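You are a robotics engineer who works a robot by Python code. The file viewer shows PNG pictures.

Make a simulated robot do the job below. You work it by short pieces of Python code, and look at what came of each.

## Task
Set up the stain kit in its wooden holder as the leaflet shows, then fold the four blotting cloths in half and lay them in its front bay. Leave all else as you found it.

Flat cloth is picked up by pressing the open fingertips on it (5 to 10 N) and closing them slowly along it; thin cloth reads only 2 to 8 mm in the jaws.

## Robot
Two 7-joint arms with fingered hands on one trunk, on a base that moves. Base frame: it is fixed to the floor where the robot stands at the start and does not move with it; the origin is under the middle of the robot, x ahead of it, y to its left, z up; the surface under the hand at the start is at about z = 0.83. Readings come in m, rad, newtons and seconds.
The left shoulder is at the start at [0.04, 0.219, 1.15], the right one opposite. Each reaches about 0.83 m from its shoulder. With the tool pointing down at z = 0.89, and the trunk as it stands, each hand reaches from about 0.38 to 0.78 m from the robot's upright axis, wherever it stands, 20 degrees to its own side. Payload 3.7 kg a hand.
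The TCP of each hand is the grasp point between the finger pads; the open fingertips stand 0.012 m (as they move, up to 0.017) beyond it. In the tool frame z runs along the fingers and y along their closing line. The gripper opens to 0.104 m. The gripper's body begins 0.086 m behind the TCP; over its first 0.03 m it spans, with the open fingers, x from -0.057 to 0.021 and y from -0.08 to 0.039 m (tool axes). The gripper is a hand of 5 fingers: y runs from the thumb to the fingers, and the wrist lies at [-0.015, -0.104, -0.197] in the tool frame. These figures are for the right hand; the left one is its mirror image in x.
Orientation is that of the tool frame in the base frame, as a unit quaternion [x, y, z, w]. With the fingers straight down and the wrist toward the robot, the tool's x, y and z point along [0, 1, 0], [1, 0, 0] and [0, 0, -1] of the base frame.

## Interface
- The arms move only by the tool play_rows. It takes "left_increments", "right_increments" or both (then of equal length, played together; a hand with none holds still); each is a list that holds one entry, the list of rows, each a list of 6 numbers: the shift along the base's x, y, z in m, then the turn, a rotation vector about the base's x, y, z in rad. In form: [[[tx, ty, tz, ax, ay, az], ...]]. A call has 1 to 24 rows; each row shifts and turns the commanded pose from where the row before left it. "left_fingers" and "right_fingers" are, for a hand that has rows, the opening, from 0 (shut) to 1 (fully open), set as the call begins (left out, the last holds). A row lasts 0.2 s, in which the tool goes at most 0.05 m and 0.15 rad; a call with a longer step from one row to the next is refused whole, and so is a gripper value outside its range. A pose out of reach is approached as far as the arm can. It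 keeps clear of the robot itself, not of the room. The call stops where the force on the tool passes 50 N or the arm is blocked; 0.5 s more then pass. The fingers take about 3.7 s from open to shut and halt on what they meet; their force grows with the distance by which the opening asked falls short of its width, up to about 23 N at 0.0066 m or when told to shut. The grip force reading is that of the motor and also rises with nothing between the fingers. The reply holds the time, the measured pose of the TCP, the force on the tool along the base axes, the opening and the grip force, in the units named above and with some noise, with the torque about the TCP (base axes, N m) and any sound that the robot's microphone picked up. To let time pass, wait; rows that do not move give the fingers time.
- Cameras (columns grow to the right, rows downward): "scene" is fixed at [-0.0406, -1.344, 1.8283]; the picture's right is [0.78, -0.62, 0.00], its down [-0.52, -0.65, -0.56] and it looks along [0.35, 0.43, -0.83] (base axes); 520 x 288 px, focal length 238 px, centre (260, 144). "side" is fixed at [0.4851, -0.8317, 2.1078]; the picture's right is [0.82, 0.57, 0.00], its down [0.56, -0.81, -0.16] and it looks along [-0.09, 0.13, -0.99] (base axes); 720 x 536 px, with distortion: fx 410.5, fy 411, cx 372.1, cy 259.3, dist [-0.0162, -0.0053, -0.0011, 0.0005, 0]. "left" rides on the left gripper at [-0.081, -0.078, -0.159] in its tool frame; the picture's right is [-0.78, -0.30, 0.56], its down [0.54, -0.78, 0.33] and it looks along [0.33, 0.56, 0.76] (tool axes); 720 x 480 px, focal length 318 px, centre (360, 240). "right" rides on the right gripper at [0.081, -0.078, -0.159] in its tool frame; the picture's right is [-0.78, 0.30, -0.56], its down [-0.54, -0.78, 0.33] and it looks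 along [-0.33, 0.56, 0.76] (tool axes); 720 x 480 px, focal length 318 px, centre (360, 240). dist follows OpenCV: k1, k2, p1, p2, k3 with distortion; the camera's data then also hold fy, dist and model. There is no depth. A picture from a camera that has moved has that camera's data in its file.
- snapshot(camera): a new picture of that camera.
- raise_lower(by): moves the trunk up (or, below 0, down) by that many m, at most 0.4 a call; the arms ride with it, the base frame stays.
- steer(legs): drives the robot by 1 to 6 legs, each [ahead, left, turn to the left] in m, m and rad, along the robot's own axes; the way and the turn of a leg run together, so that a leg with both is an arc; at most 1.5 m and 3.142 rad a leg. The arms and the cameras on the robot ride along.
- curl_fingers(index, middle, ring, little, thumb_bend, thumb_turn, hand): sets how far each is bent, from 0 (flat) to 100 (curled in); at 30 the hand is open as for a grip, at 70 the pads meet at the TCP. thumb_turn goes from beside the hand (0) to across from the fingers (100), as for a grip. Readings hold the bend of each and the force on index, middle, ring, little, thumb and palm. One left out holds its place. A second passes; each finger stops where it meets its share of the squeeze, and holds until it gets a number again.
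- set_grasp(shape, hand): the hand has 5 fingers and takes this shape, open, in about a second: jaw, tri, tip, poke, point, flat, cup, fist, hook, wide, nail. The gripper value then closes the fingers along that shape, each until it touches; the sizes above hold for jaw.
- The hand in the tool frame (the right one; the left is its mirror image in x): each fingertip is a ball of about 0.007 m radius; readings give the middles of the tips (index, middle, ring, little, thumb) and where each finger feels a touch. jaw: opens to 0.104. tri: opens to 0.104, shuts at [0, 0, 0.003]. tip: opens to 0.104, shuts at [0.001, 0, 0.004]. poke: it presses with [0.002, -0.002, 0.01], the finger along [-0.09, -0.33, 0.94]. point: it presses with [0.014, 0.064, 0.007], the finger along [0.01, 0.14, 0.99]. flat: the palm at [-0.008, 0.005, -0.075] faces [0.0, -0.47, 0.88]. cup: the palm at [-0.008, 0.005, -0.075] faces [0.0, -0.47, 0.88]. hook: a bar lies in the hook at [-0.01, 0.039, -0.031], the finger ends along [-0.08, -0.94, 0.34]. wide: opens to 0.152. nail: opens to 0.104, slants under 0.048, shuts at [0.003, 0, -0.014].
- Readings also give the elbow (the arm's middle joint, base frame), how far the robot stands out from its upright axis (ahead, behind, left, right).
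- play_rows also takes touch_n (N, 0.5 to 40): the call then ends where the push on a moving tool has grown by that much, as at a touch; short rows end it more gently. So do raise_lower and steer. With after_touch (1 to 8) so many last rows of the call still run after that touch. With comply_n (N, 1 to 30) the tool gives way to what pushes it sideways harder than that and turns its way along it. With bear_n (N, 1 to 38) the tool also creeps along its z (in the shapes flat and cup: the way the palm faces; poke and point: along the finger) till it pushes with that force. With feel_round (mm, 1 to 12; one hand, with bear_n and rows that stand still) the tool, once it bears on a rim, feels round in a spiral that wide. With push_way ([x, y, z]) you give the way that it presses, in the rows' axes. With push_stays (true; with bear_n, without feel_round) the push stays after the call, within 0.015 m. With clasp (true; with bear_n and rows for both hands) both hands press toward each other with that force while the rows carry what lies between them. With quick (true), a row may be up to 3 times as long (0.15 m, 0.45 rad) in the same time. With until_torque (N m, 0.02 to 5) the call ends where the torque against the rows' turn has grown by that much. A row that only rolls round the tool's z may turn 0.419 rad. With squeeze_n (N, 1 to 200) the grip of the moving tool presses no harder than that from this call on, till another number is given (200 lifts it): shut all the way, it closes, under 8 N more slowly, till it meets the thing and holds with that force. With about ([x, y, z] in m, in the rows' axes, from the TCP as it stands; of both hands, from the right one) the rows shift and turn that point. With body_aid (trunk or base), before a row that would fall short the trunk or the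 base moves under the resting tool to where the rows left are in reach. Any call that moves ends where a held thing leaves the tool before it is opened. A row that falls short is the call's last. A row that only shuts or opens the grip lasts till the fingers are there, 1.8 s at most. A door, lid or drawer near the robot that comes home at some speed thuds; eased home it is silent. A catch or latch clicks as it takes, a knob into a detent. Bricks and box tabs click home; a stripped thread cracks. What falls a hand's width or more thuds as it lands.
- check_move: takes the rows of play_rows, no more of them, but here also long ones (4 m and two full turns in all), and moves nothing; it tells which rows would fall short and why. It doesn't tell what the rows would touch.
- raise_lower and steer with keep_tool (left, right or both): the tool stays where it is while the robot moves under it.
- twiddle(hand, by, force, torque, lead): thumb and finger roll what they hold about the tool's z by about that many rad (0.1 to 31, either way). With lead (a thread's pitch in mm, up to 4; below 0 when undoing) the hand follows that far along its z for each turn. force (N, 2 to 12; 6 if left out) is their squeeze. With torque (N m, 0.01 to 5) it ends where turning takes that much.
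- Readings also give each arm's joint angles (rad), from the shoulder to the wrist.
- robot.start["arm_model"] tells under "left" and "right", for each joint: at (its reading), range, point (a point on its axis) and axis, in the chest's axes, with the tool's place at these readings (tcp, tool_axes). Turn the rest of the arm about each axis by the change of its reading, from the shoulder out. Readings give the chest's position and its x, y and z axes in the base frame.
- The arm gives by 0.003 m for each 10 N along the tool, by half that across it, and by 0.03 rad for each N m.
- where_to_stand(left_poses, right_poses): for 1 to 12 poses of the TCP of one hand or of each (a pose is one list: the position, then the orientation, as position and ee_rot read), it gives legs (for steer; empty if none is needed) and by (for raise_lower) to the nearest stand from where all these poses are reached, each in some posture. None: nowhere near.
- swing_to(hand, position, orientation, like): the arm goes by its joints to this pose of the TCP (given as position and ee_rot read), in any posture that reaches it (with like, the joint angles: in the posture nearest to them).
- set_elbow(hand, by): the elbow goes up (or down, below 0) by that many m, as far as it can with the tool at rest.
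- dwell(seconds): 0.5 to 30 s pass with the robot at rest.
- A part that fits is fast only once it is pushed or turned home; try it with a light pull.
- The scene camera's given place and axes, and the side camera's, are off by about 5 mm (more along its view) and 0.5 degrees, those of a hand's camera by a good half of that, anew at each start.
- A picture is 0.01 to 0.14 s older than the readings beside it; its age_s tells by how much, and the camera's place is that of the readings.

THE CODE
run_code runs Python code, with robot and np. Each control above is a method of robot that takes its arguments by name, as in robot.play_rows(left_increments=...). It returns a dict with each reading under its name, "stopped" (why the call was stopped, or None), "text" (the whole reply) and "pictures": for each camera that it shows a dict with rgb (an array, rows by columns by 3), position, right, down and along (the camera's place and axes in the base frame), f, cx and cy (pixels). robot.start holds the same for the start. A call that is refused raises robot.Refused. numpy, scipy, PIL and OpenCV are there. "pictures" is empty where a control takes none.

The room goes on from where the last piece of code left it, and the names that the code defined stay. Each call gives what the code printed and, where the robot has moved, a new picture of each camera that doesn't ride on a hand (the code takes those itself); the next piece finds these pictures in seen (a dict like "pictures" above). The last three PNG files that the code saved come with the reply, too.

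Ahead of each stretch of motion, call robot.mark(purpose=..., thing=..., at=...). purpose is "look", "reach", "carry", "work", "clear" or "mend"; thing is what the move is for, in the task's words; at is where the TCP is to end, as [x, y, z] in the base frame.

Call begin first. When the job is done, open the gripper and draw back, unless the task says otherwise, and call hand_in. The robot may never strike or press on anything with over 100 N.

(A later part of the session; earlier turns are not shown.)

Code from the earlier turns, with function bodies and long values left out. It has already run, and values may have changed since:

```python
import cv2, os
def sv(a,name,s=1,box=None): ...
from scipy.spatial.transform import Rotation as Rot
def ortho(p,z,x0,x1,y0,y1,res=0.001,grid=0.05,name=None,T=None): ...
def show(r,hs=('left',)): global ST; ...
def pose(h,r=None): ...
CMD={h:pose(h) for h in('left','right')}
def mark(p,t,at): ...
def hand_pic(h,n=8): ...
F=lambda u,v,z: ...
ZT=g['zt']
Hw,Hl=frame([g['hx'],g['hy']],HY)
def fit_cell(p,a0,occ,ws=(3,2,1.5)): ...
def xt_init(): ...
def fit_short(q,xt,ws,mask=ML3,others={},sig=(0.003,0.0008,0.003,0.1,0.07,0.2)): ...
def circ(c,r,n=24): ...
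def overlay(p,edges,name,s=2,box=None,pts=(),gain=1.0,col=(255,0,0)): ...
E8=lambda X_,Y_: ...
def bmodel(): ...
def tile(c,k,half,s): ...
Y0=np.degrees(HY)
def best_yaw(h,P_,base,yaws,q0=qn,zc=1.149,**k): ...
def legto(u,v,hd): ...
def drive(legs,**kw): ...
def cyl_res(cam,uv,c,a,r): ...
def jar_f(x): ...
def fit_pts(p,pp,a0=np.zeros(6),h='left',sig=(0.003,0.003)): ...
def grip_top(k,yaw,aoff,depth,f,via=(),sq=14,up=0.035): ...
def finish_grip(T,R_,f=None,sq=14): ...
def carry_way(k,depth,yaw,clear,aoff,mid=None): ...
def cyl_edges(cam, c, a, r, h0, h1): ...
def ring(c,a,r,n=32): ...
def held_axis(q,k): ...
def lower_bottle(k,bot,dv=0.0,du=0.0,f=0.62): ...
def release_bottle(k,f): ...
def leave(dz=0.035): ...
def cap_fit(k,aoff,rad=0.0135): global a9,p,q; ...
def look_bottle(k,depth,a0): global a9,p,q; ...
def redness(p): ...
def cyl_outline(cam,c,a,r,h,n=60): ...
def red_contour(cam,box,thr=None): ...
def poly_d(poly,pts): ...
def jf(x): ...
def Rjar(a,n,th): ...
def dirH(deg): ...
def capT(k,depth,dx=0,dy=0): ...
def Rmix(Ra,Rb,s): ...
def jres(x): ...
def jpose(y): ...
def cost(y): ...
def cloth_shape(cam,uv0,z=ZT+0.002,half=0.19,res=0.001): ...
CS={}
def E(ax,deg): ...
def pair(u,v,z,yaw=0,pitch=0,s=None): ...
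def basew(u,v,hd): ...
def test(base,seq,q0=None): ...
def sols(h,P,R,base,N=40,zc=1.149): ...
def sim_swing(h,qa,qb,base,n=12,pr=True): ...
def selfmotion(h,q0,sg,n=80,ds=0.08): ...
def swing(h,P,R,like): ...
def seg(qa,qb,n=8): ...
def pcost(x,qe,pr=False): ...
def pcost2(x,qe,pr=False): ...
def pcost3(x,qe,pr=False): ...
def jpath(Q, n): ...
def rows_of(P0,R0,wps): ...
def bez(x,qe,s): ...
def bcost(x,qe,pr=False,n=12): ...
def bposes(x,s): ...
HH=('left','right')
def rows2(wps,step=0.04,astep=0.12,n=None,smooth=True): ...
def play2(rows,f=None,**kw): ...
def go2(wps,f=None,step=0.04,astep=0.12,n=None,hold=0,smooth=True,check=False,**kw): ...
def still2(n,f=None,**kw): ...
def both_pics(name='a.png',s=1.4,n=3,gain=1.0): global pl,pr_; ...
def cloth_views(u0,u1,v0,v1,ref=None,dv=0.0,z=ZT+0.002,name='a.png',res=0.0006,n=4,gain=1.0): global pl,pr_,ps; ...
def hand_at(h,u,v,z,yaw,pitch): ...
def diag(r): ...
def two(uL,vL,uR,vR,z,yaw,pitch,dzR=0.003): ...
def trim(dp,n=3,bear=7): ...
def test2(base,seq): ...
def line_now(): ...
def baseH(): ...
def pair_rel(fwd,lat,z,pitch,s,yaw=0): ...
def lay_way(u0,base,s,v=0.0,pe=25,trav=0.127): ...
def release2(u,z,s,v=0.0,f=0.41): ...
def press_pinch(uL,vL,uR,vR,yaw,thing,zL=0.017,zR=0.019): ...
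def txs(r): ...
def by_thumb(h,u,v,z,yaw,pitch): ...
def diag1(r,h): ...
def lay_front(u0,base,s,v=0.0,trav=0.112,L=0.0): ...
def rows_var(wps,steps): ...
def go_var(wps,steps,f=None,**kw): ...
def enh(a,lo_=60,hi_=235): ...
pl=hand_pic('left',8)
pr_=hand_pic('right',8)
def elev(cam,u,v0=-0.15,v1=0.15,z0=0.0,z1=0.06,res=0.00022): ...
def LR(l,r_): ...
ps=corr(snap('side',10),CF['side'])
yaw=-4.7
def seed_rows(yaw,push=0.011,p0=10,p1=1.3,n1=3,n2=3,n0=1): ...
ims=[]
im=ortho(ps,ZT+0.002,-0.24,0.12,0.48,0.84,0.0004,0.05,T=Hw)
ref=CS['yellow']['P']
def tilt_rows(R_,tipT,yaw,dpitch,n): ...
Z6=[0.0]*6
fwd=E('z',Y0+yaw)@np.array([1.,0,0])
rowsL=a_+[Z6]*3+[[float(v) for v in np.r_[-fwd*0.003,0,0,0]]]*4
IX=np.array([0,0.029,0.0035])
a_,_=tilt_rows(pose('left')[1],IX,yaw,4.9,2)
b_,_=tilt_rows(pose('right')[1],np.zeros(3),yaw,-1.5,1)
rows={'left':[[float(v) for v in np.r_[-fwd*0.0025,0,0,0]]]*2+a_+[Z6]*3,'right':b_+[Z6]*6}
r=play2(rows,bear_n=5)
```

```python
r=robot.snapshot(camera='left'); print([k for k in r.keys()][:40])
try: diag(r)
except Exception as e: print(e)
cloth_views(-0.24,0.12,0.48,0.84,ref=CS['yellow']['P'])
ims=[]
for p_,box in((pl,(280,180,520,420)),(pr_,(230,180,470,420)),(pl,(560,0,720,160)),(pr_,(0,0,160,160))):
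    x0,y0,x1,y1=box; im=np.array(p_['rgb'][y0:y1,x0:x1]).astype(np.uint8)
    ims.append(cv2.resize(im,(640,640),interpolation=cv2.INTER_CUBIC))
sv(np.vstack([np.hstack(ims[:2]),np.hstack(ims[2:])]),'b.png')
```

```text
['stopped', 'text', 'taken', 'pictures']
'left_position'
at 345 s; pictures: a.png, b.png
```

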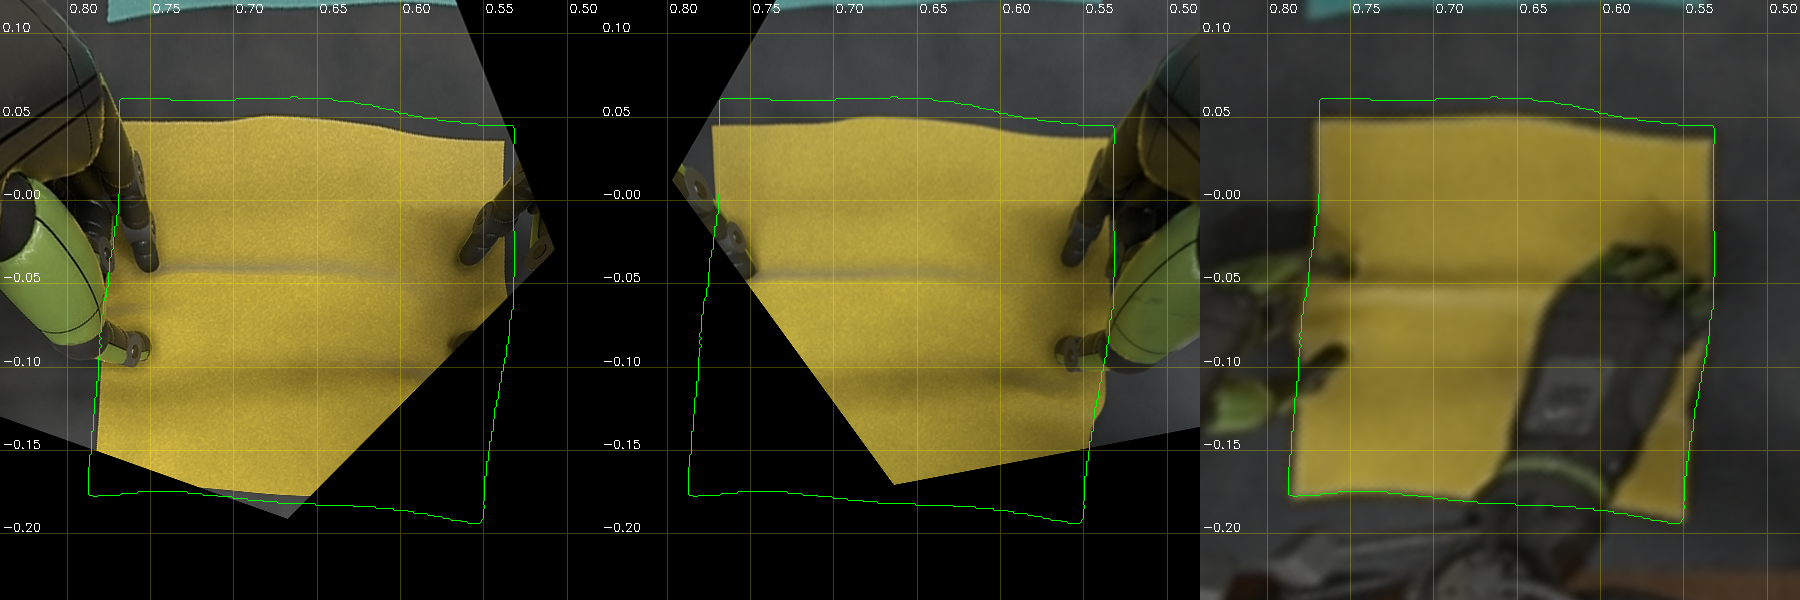

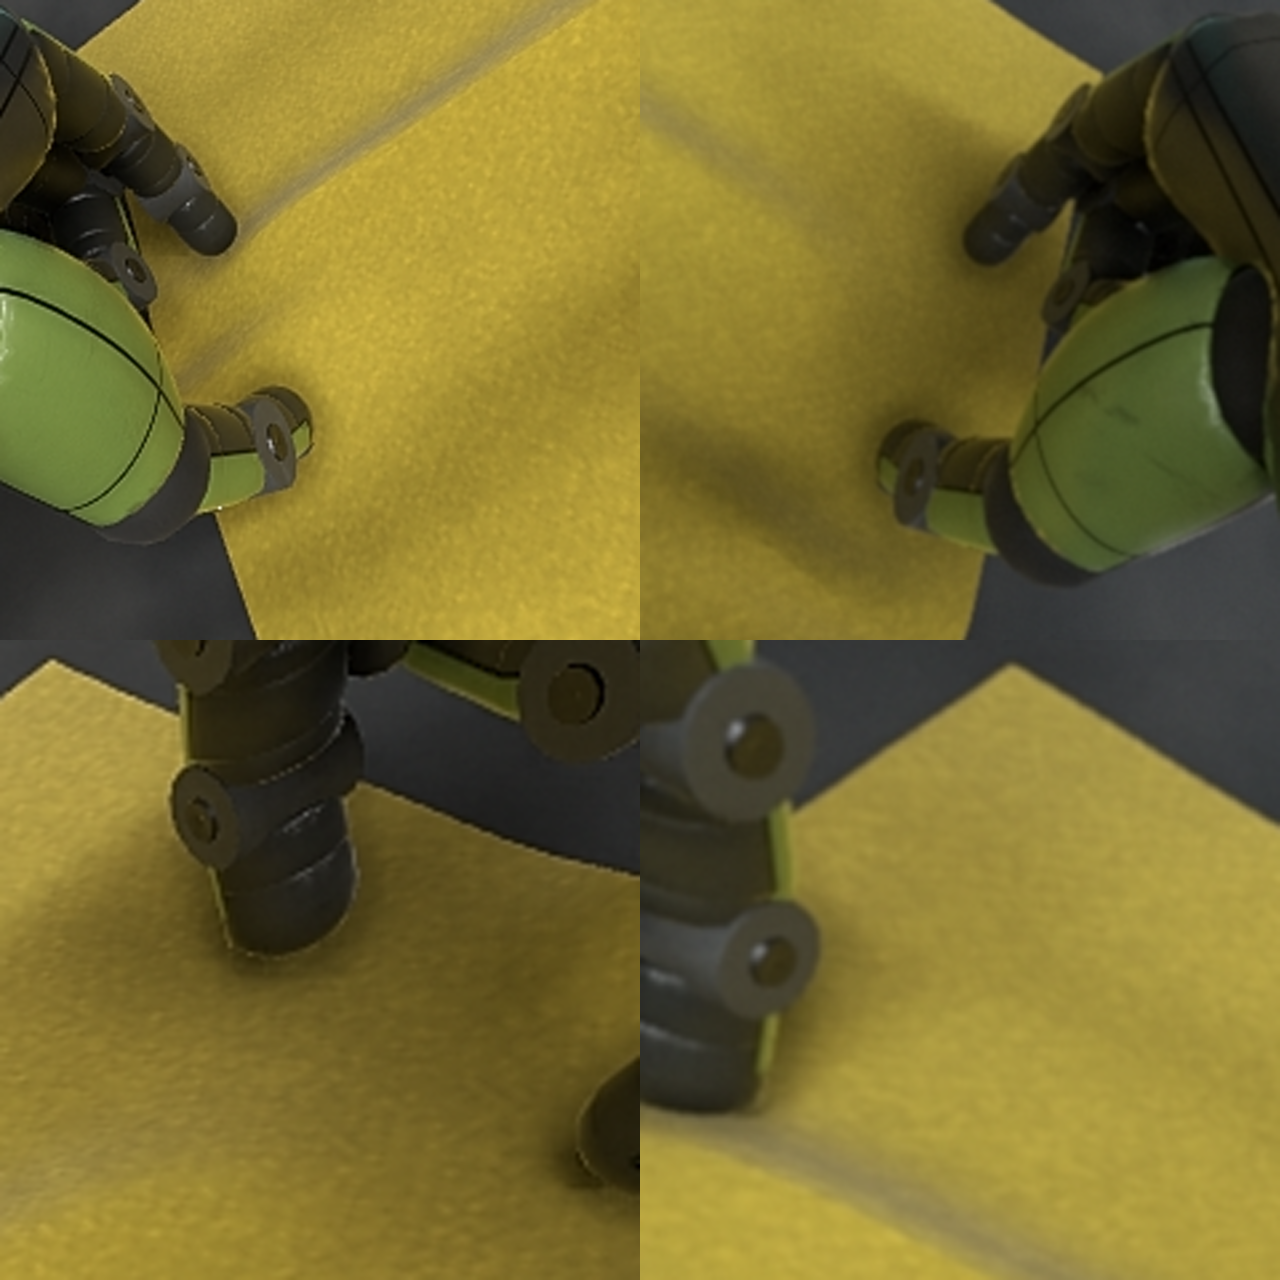

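```python
mark('work','yellow blotting cloth',CMD['left'][0])
r=still2(9,f=0.0,bear_n=4.5,squeeze_n=200); diag(r)
cloth_views(-0.24,0.12,0.48,0.84,ref=CS['yellow']['P'])
both_pics('b.png')
```

```text
t 349.2 stopped: None base [-0.3004, -0.0303, -0.14] chest z 1.1493
left [0.2786 0.1372 0.8279] H [-0.0623  0.7539  0.8279] rpy [ -5.1   0.2 -13.4] F [0.2, 1.7, 4.2] T [-0.07, -0.03, -0.01] w 0.0089 gf 23.1 ff [0.1, 0.0, 0.1, 0.0, 0.1, 0.0] q [ 1.19  0.97 -1.46  1.72  0.91 -0.87  0.88]
right [ 0.2528 -0.0532  0.832 ] H [-0.0614  0.5617  0.832 ] rpy [  4.9  -0.1 -11.7] F [-1.3, -0.7, 4.5] T [0.02, -0.04, -0.02] w 0.0107 gf 23.1 ff [0.0, 0.1, 0.0, 0.0, 0.0, 0.0] q [ 1.05  0.12 -1.26  1.44  0.43 -1.44  1.29]
  | left joints allow a turn about the tool's z of: [2.094, -2.793] | right joints allow a turn about the tool's z of: [1.222, -2.094]
   left z 0.0082 Fy,Fz [ 0.1 -4.1] mean [ 0.1 -4.3] Tx -0.04 index [0.0086 0.0022] thumb [-0.0002  0.0011] w 0.0089 gf 23.1 ff [0.1 0.1]
   right z 0.0123 Fy,Fz [-0.9 -4.7] mean [-0.3 -4.7] Tx -0.05 index [0.0109 0.0015] thumb [-0.0029  0.0005] w 0.0107 gf 23.1 ff [0. 0.]
at 349 s; pictures: scene, side, a.png, b.png
```

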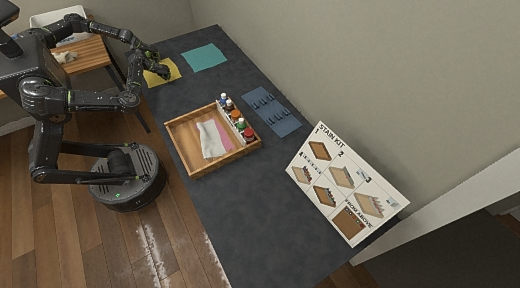

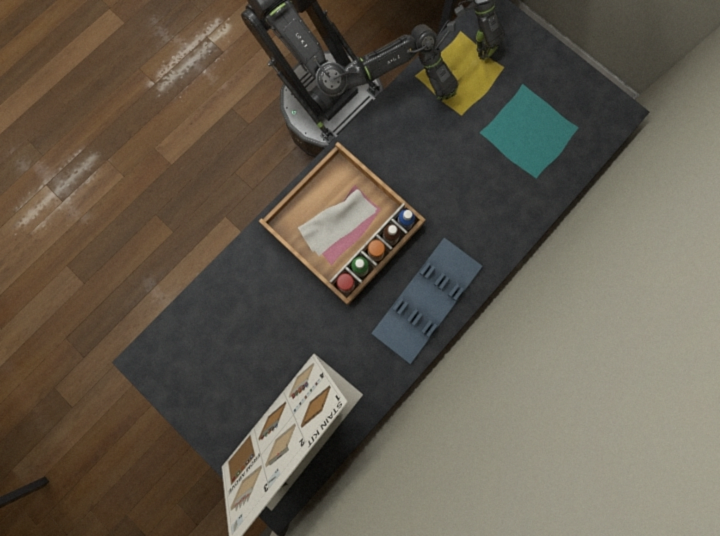

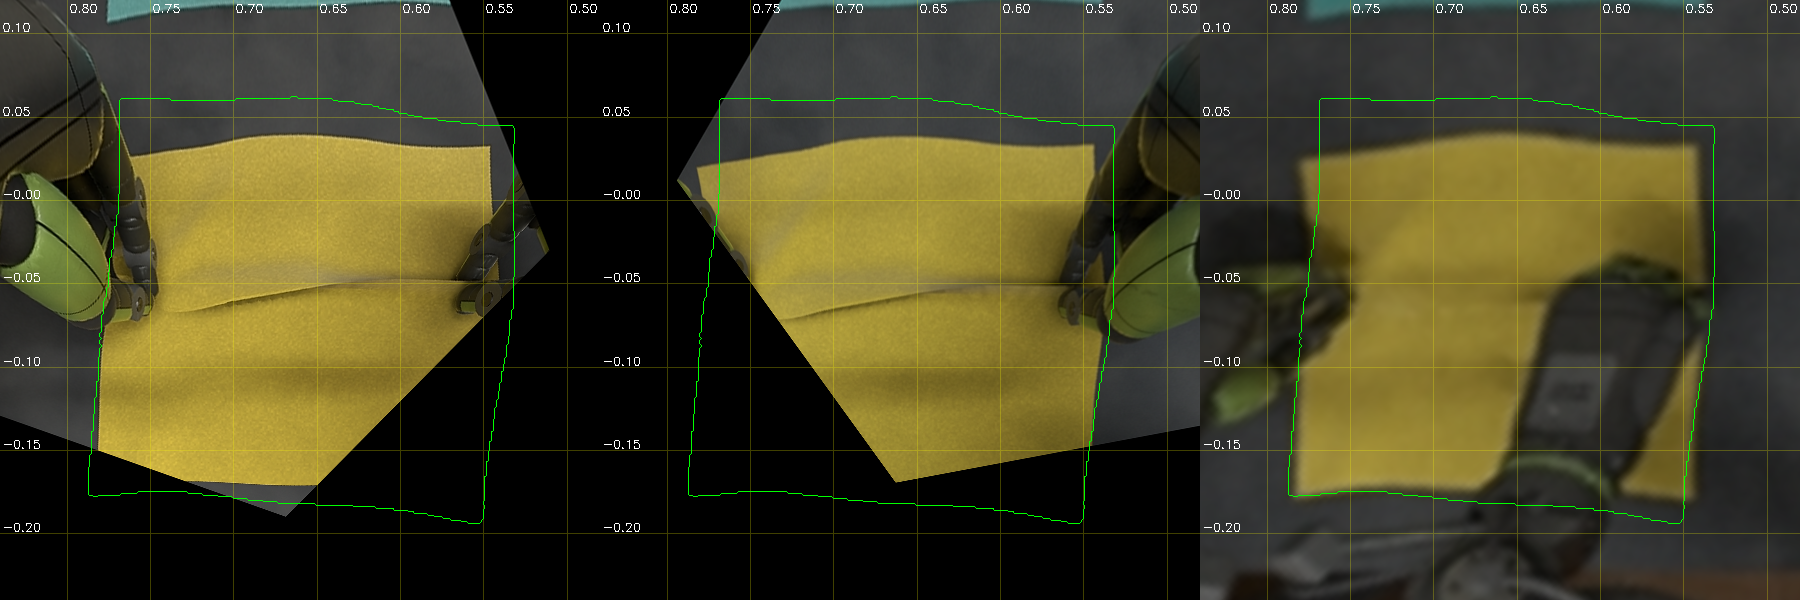

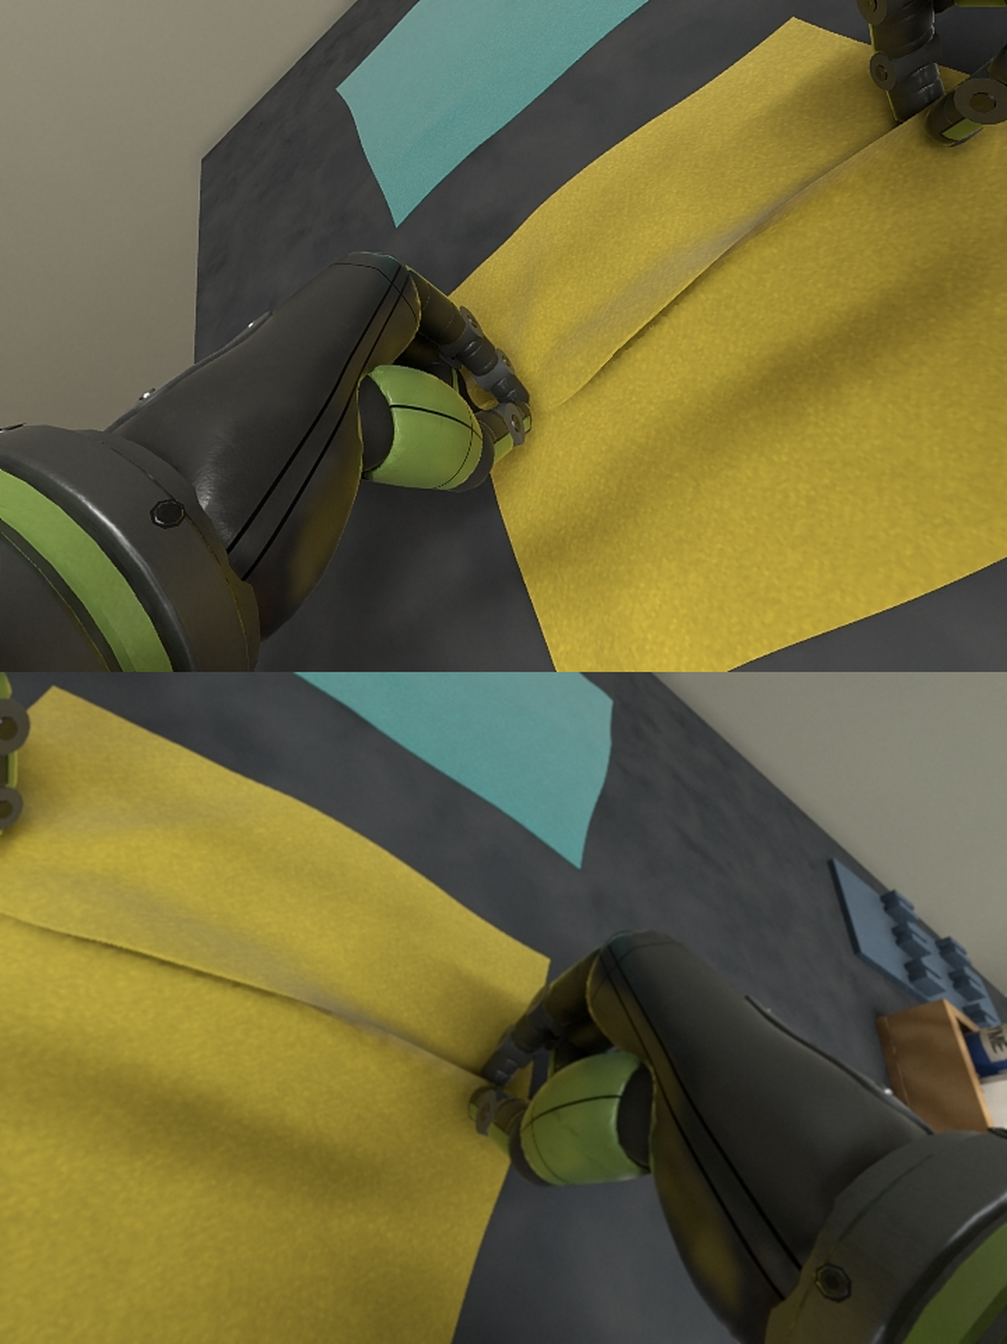

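```python
pl=hand_pic('left',6); pr_=hand_pic('right',6)
def enh(im,g=2.0):
    im=im.astype(np.float32); m=cv2.GaussianBlur(im,(0,0),25); return np.clip(m+(cv2.GaussianBlur(im,(0,0),0.8)-m)*g,0,255).astype(np.uint8)
ims=[]
for p_,box in((pl,(300,200,500,400)),(pr_,(0,40,200,240))):
    x0,y0,x1,y1=box; im=enh(np.array(p_['rgb']))[y0:y1,x0:x1]
    ims.append(cv2.resize(im,(900,900),interpolation=cv2.INTER_CUBIC))
sv(np.hstack(ims),'a.png')
im=ortho(ps,ZT+0.002,-0.24,0.12,0.48,0.84,0.0004,0.05,T=Hw)
ref=CS['yellow']['P']; im=enh(im); cv2.polylines(im,[np.c_[(0.84-ref[:,1])/0.0004,(0.12-ref[:,0])/0.0004].astype(np.int32)],True,(0,255,0),1); sv(im,'b.png')
```

```text
at 349 s; pictures: a.png, b.png
```

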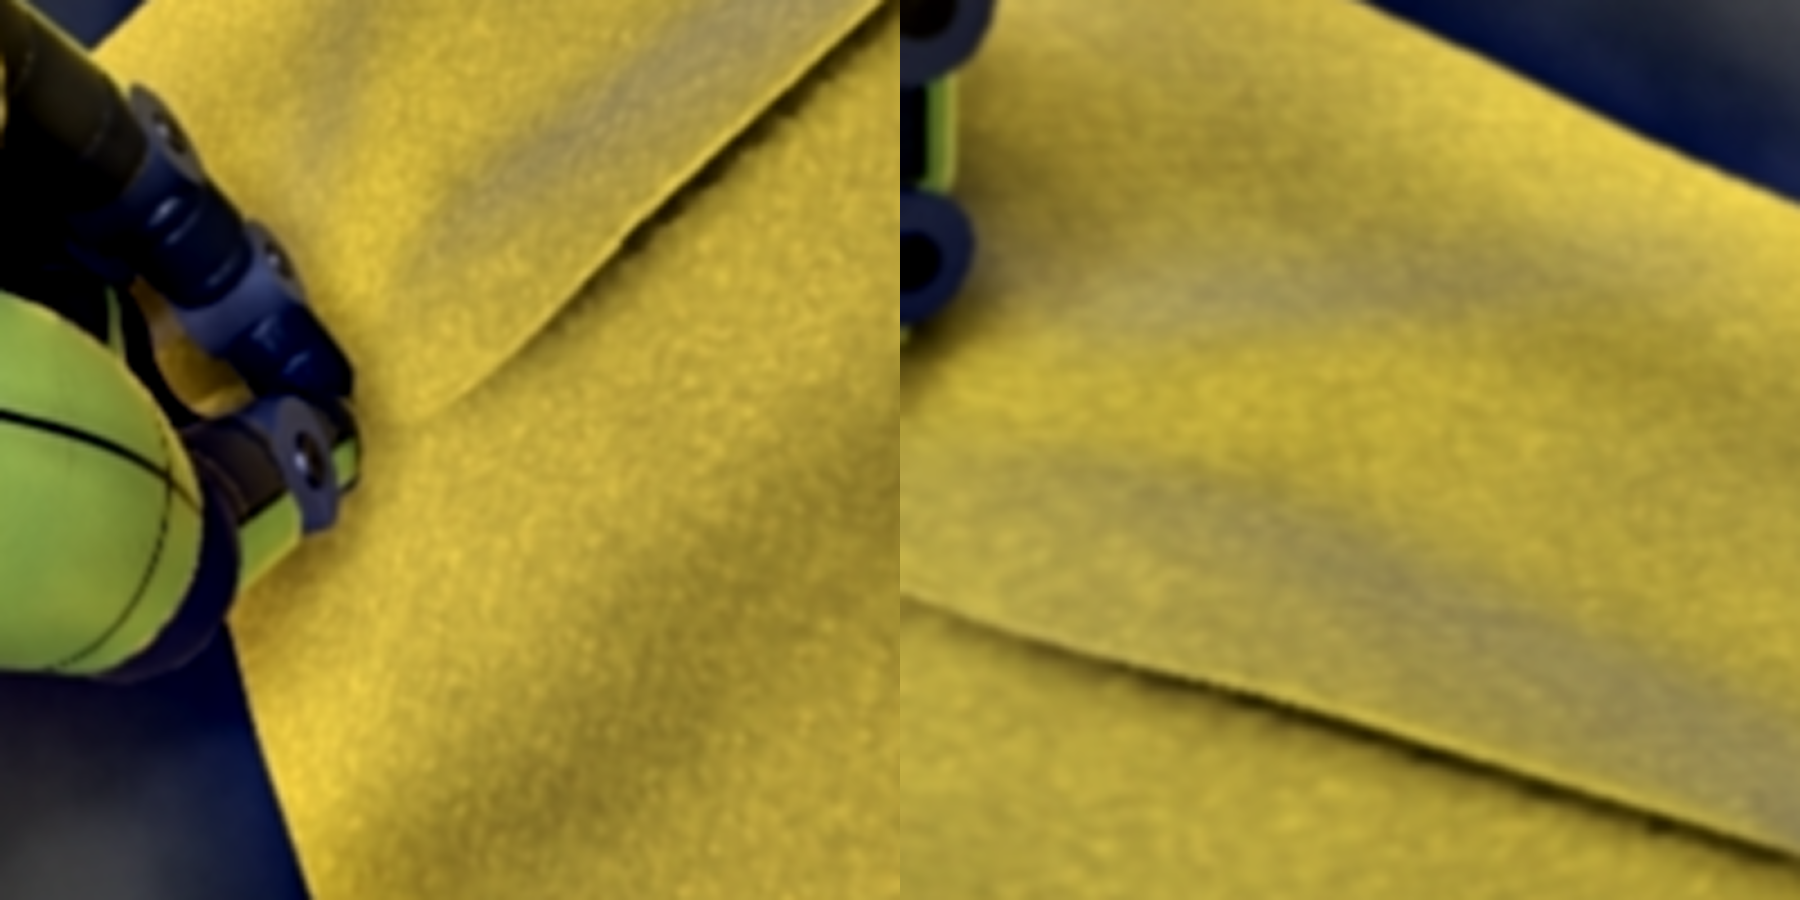

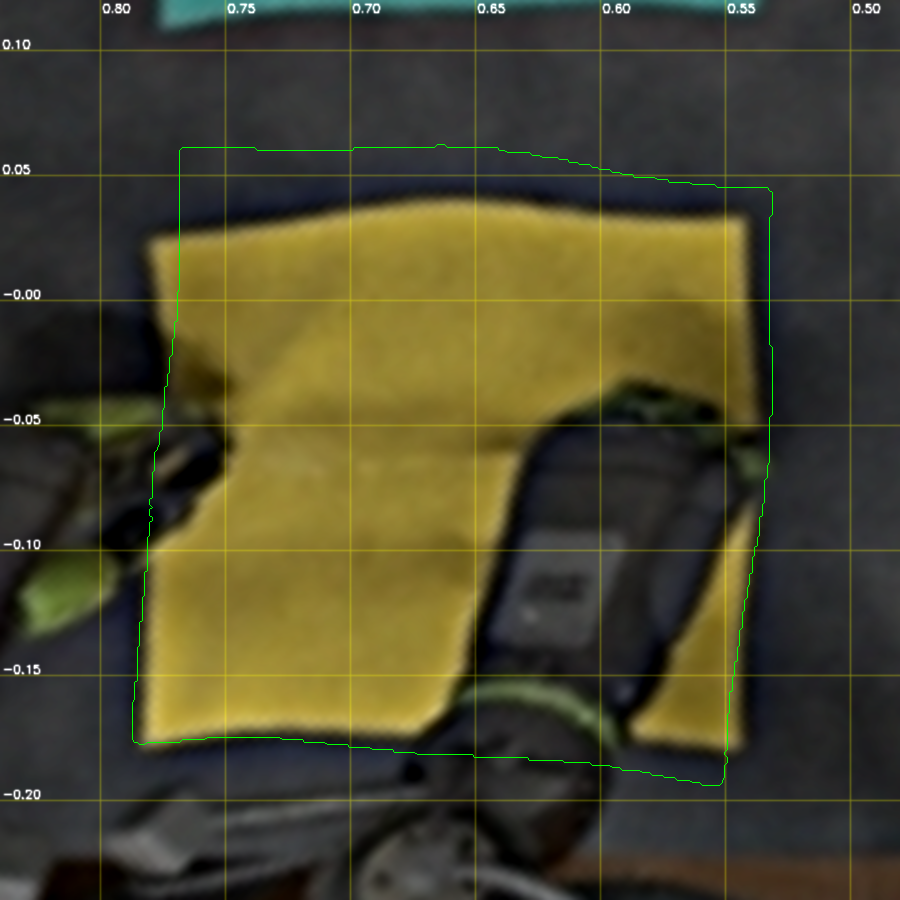

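```python
IXo=np.array([0,0.019,0.0045])
def by_index(h,u,v,z,yaw,pitch,ix=None):
    P_,R_=hand_at(h,u,v,z,yaw,pitch); return (P_-R_@(IXo if ix is None else ix),R_)
ZI={'left':0.0095,'right':0.0125}
EP={'left':(0.008,0.750),'right':(0.014,0.565)}
yaw=-4.0
W0={h:(CMD[h][0]+[0,0,0.006],CMD[h][1]) for h in HH}
W1={h:(CMD[h][0]+[0,0,0.024],CMD[h][1]) for h in HH}
W2={h:by_index(h,EP[h][0]-0.012,EP[h][1],0.028,yaw,-6) for h in HH}
W3={h:by_index(h,*EP[h],ZI[h],yaw,-6) for h in HH}
mark('mend','yellow blotting cloth',W3['left'][0])
r=go_var([W0,W1,W2,W3],[0.002,0.012,0.025,0.012],f=0.24); diag(r)
cloth_views(-0.24,0.12,0.48,0.84,ref=CS['yellow']['P'])
both_pics('b.png')
```

```text
t 352.8 stopped: None base [-0.3004, -0.0303, -0.14] chest z 1.1492
left [0.3291 0.127  0.8332] H [-0.0109  0.7508  0.8332] rpy [ -5.3   6.3 -13.1] F [-0.1, 0.1, 0.2] T [-0.01, -0.01, 0.0] w 0.0241 gf 0.0 ff [0.0, 0.1, 0.1, 0.0, 0.0, 0.1] q [ 1.26  0.8  -1.43  1.41  1.13 -0.95  0.65]
right [ 0.3097 -0.0581  0.8369] H [-0.0043  0.5648  0.8369] rpy [  5.    6.3 -11.1] F [0.2, -0.4, -0.4] T [0.06, -0.02, 0.01] w 0.0244 gf 0.1 ff [0.0, 0.0, 0.0, 0.1, 0.0, 0.0] q [ 1.14 -0.01 -1.17  1.05  0.58 -1.32  1.06]
  | left joints allow a turn about the tool's z of: [1.222, -1.92] | right joints allow a turn about the tool's z of: [0.698, -1.396]
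   left z 0.0135 Fy,Fz [ 0.2 -0. ] mean [ 0.2 -0. ] Tx -0.0 index [0.0203 0.0039] thumb [-0.0213  0.0028] w 0.0241 gf 0.0 ff [0. 0.]
   right z 0.0172 Fy,Fz [0.5 0.2] mean [0.5 0.2] Tx -0.02 index [0.0189 0.0041] thumb [-0.0208  0.0022] w 0.0244 gf 0.1 ff [0. 0.]
at 353 s; pictures: scene, side, a.png, b.png
```

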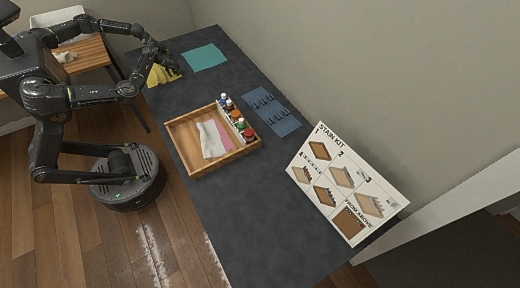

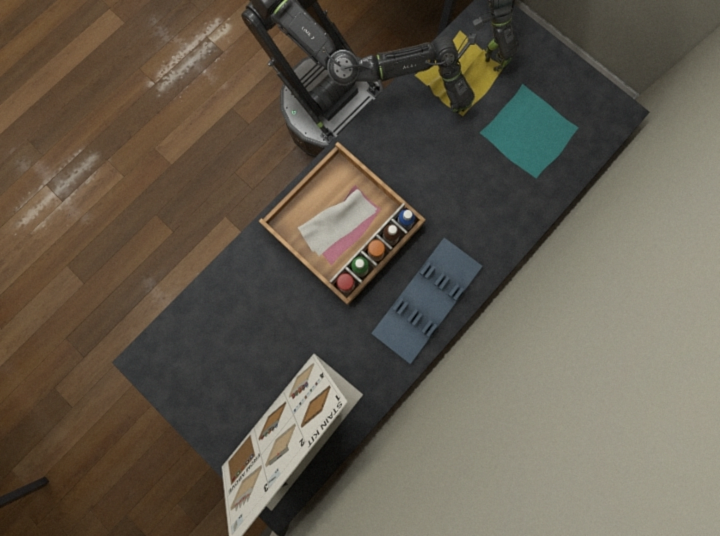

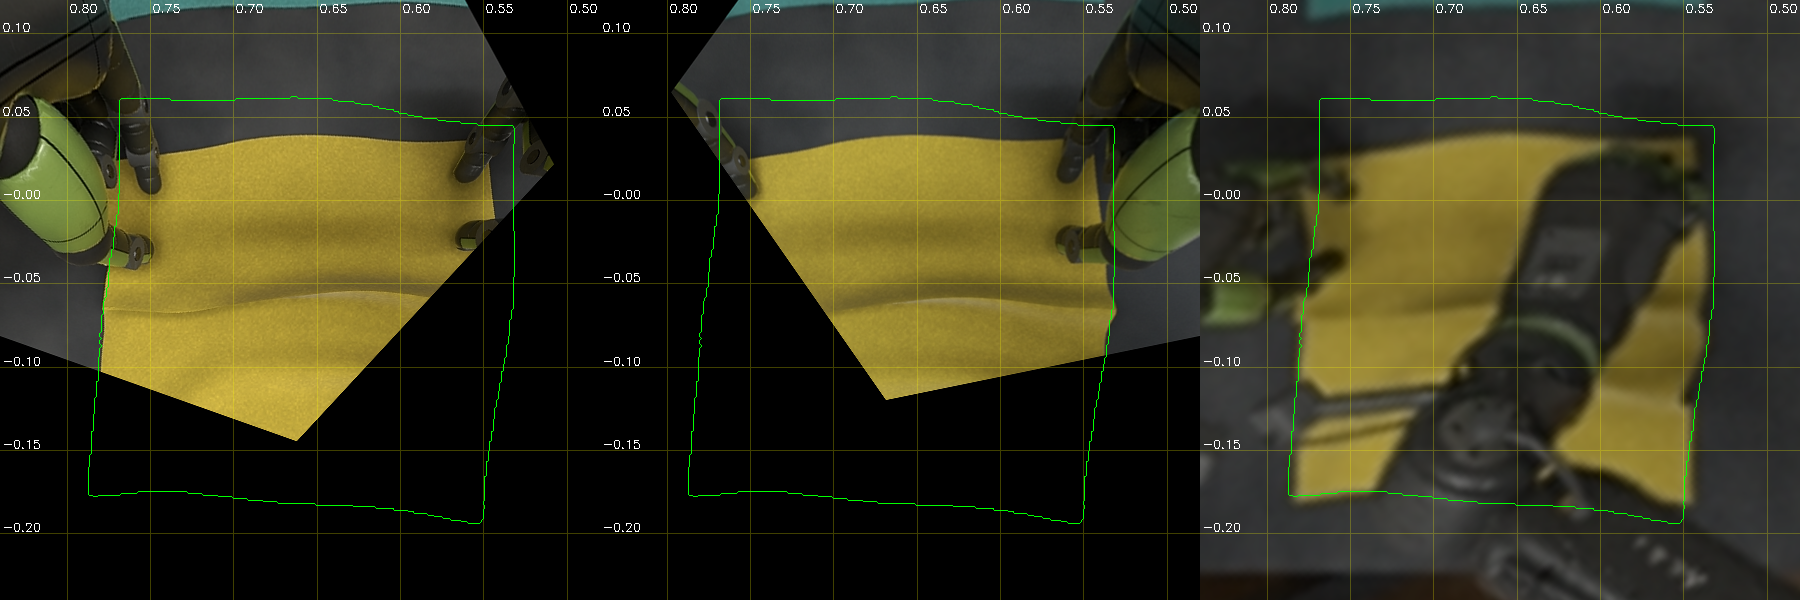

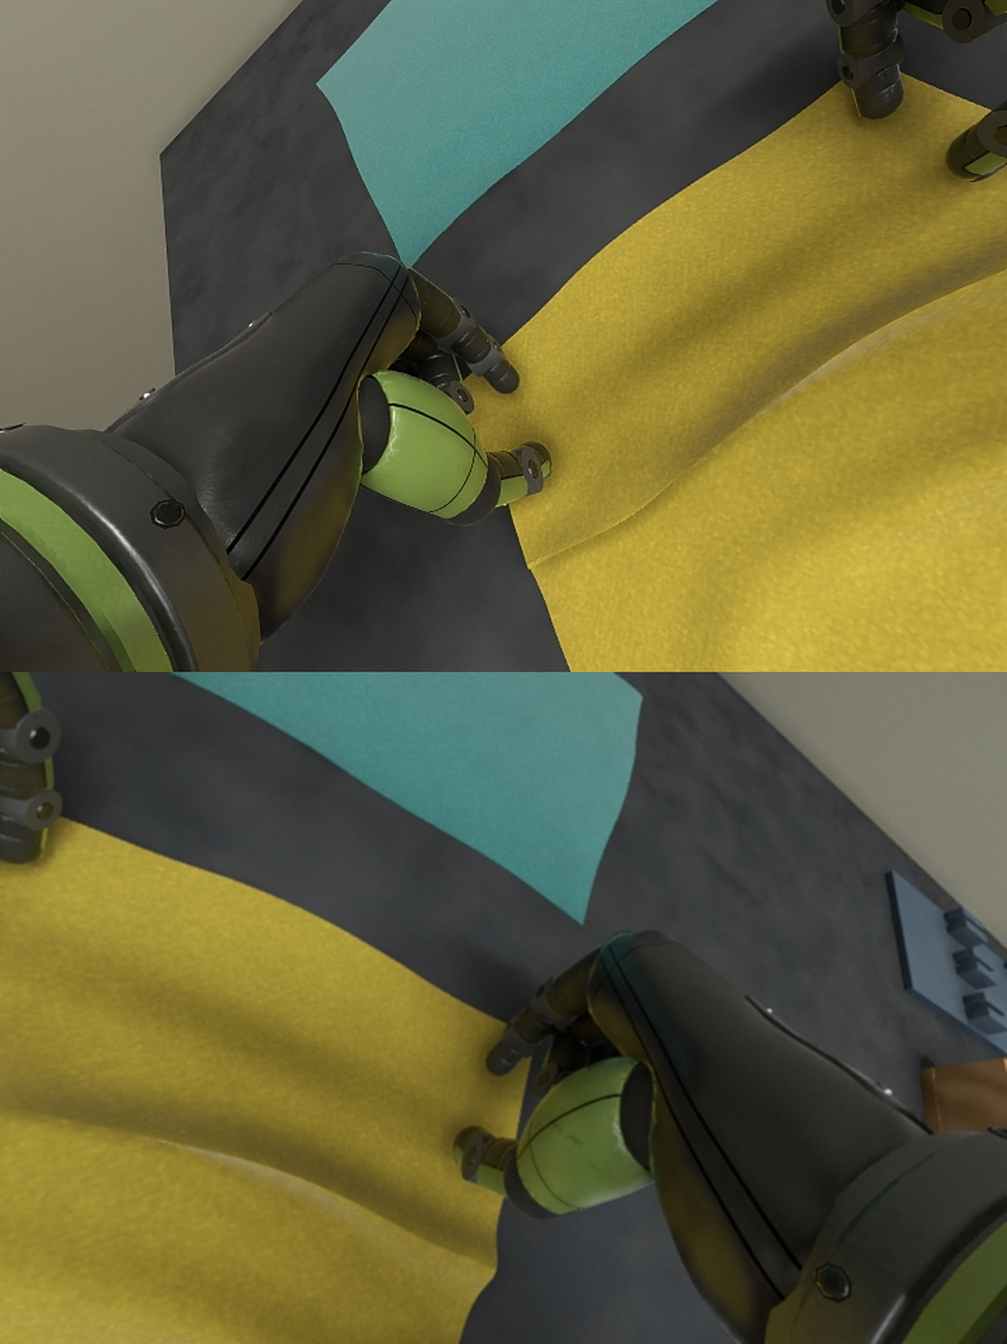

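```python
dH={'left':np.array([0.046,-0.008]),'right':np.array([0.030,-0.008])}
rows={}
for h in HH:
    d=F(dH[h][0],dH[h][1],0)-F(0,0,0); w=np.array([0.6,1,1,1,1,1,0.6]); w/=w.sum()
    rows[h]=[Z6]*3+[[float(v) for v in np.r_[d*x,0,0,0]] for x in w]
mark('mend','yellow blotting cloth',CMD['left'][0]+F(*dH['left'],0)-F(0,0,0))
r=play2(rows,bear_n=5.5); diag(r)
for h in HH: CMD[h]=pose(h)
cloth_views(-0.24,0.12,0.48,0.84,ref=CS['yellow']['P'])
both_pics('b.png')
```

```text
t 355.3 stopped: None base [-0.3005, -0.0303, -0.14] chest z 1.1492
left [0.371  0.1122 0.8307] H [0.0327 0.742  0.8307] rpy [ -5.1   5.7 -13.1] F [-5.6, 1.5, 8.4] T [-0.07, -0.11, -0.01] w 0.0226 gf 0.1 ff [0.0, 0.1, 0.1, 0.0, 0.0, 0.1] q [ 1.27  0.64 -1.41  1.14  1.19 -0.92  0.5 ]
right [ 0.3357 -0.0667  0.8358] H [0.0226 0.5599 0.8358] rpy [  5.3   5.9 -11. ] F [-5.6, 1.9, 8.8] T [0.01, -0.11, 0.01] w 0.0233 gf 0.0 ff [0.0, 0.0, 0.0, 0.0, 0.1, 0.0] q [ 1.18 -0.07 -1.14  0.85  0.6  -1.22  0.96]
  | left joints allow a turn about the tool's z of: [0.873, -1.396] | right joints allow a turn about the tool's z of: [0.524, -1.047]
   left z 0.011 Fy,Fz [-6.2 -7.6] mean [-6.2 -7.6] Tx -0.11 index [0.0185 0.004 ] thumb [-0.0199  0.0027] w 0.0226 gf 0.1 ff [0. 0.]
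   right z 0.0161 Fy,Fz [-6.5 -8.2] mean [-6.5 -8.2] Tx -0.12 index [0.0175 0.0041] thumb [-0.0208  0.0022] w 0.0233 gf 0.0 ff [0.  0.1]
at 355 s; pictures: scene, side, a.png, b.png
```

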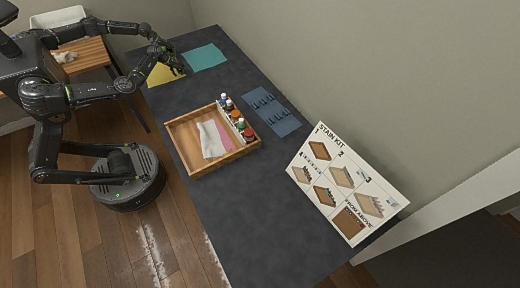

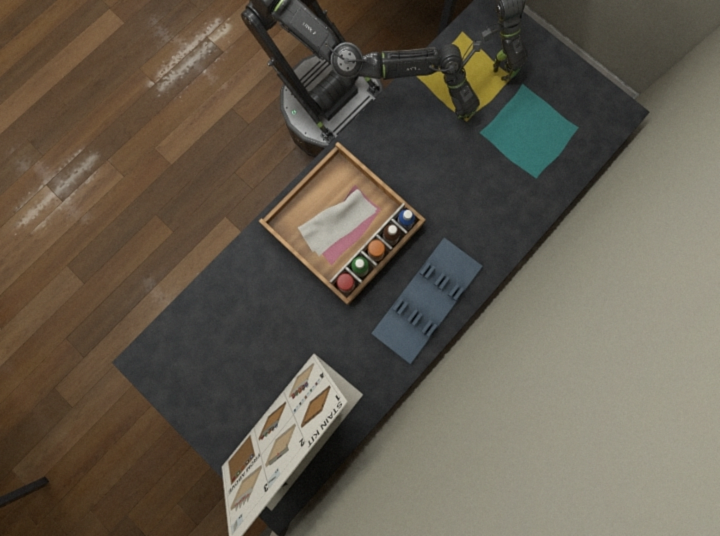

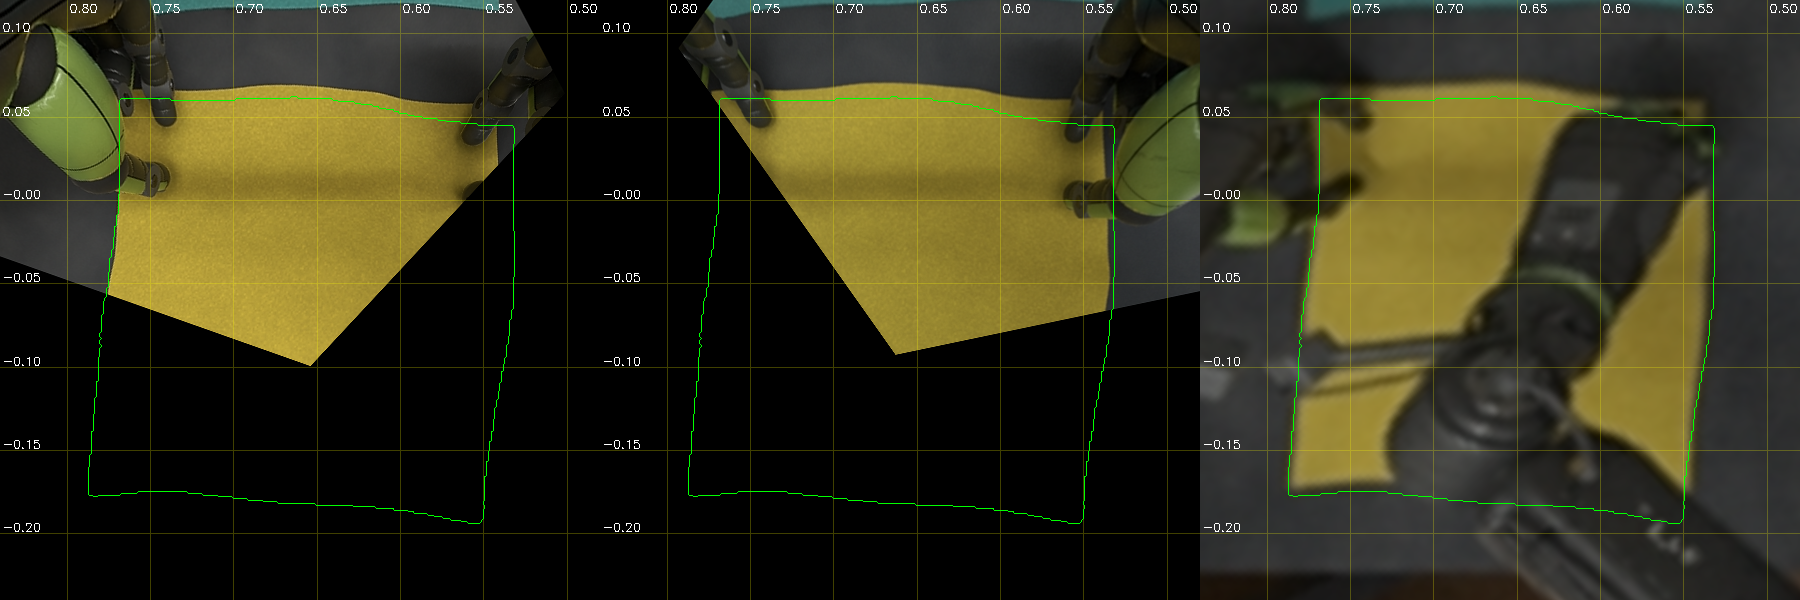

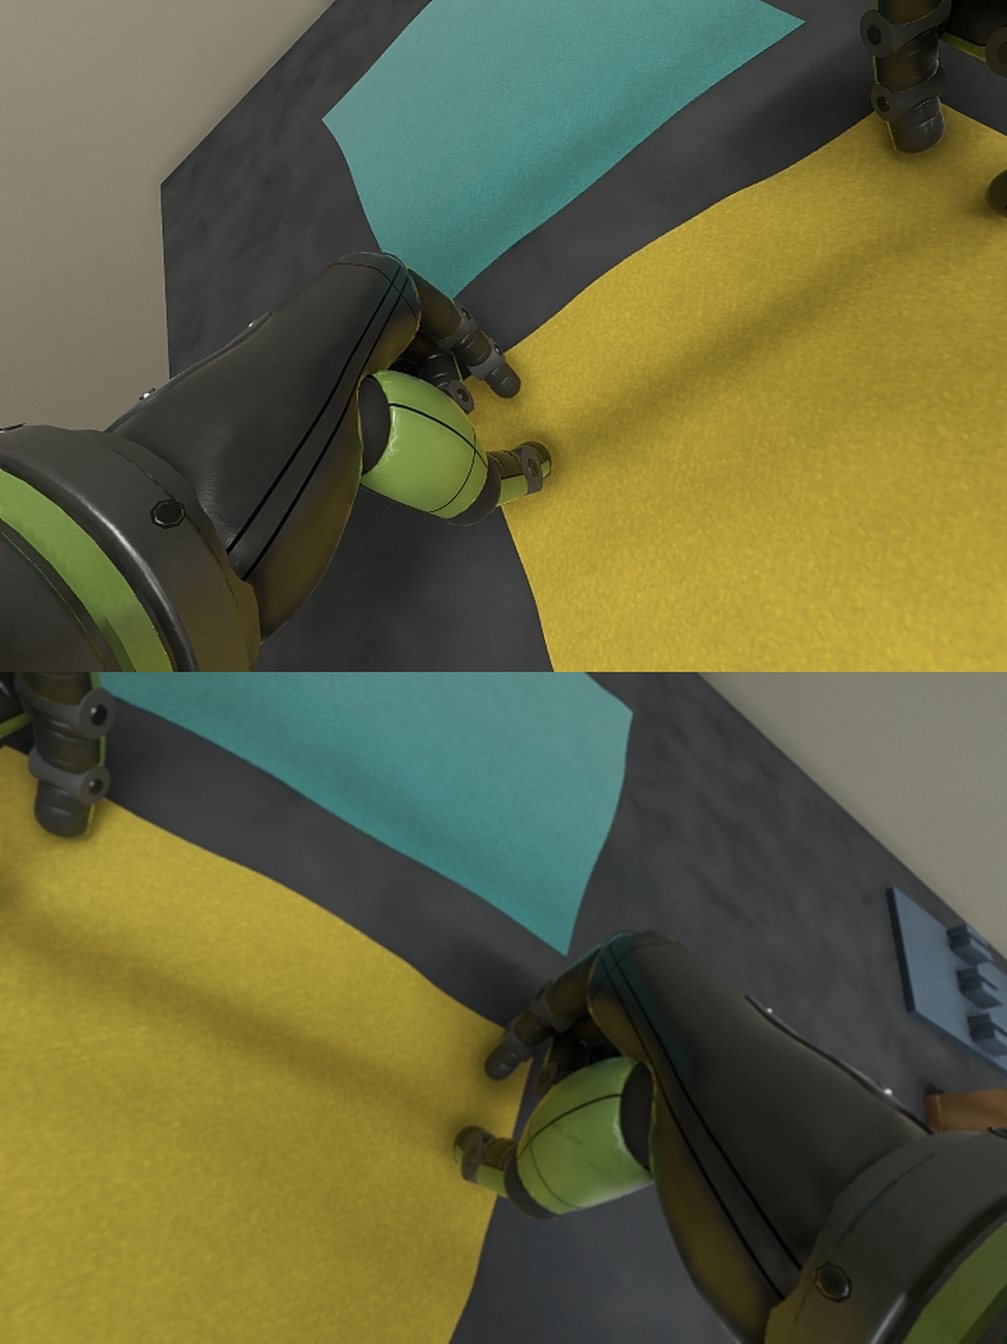

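```python
yaw=-2.5; fw=np.array([np.cos(np.radians(yaw)),np.sin(np.radians(yaw))])
MID={'left':np.array([-0.052,0.751]),'right':np.array([-0.060,0.561])}
IXo=np.array([0,0.0195,0.004])
W0={h:(CMD[h][0]+[0,0,0.018],CMD[h][1]) for h in HH}
W2={h:by_index(h,*(MID[h]+0.032*fw),0.026,yaw,-5) for h in HH}
W3={h:by_index(h,*(MID[h]+0.020*fw),ZI[h],yaw,-5) for h in HH}
mark('reach','yellow blotting cloth',W3['left'][0])
r=go_var([W0,W2,W3],[0.010,0.028,0.012])
for h in HH: CMD[h]=pose(h)
diag(r)
cloth_views(-0.24,0.12,0.48,0.84,ref=CS['yellow']['P'])
im=ortho(ps,ZT+0.002,-0.24,0.12,0.48,0.84,0.0004,0.02,T=Hw); sv(im,'b.png')
```

```text
t 357.4 stopped: None base [-0.3004, -0.0303, -0.14] chest z 1.1494
left [0.2916 0.1333 0.8326] H [-0.0489  0.7518  0.8326] rpy [ -5.2   5.  -11.7] F [1.3, 0.6, 3.4] T [-0.05, -0.12, 0.01] w 0.0244 gf 0.0 ff [0.0, 0.0, 0.1, 0.0, 0.0, 0.0] q [ 1.2   0.9  -1.4   1.61  1.02 -0.97  0.79]
right [ 0.2579 -0.0581  0.8359] H [-0.0556  0.5576  0.8359] rpy [ 4.9  5.2 -9.7] F [1.7, -0.9, 4.8] T [0.0, -0.14, -0.02] w 0.0259 gf 0.0 ff [0.2, 0.1, 0.0, 0.0, 0.1, 0.0] q [ 1.11  0.12 -1.26  1.37  0.58 -1.41  1.21]
  | left joints allow a turn about the tool's z of: [1.745, -2.269] | right joints allow a turn about the tool's z of: [1.047, -1.745]
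   left z 0.0129 Fy,Fz [ 1.2 -3.4] mean [ 1.2 -3.4] Tx -0.12 index [0.0219 0.0039] thumb [-0.0199  0.0027] w 0.0244 gf 0.0 ff [0. 0.]
   right z 0.0162 Fy,Fz [ 1.6 -5.1] mean [ 1.6 -5.1] Tx -0.15 index [0.0205 0.0045] thumb [-0.0204  0.0025] w 0.0259 gf 0.0 ff [0.2 0.1]
at 357 s; pictures: scene, side, a.png, b.png
```

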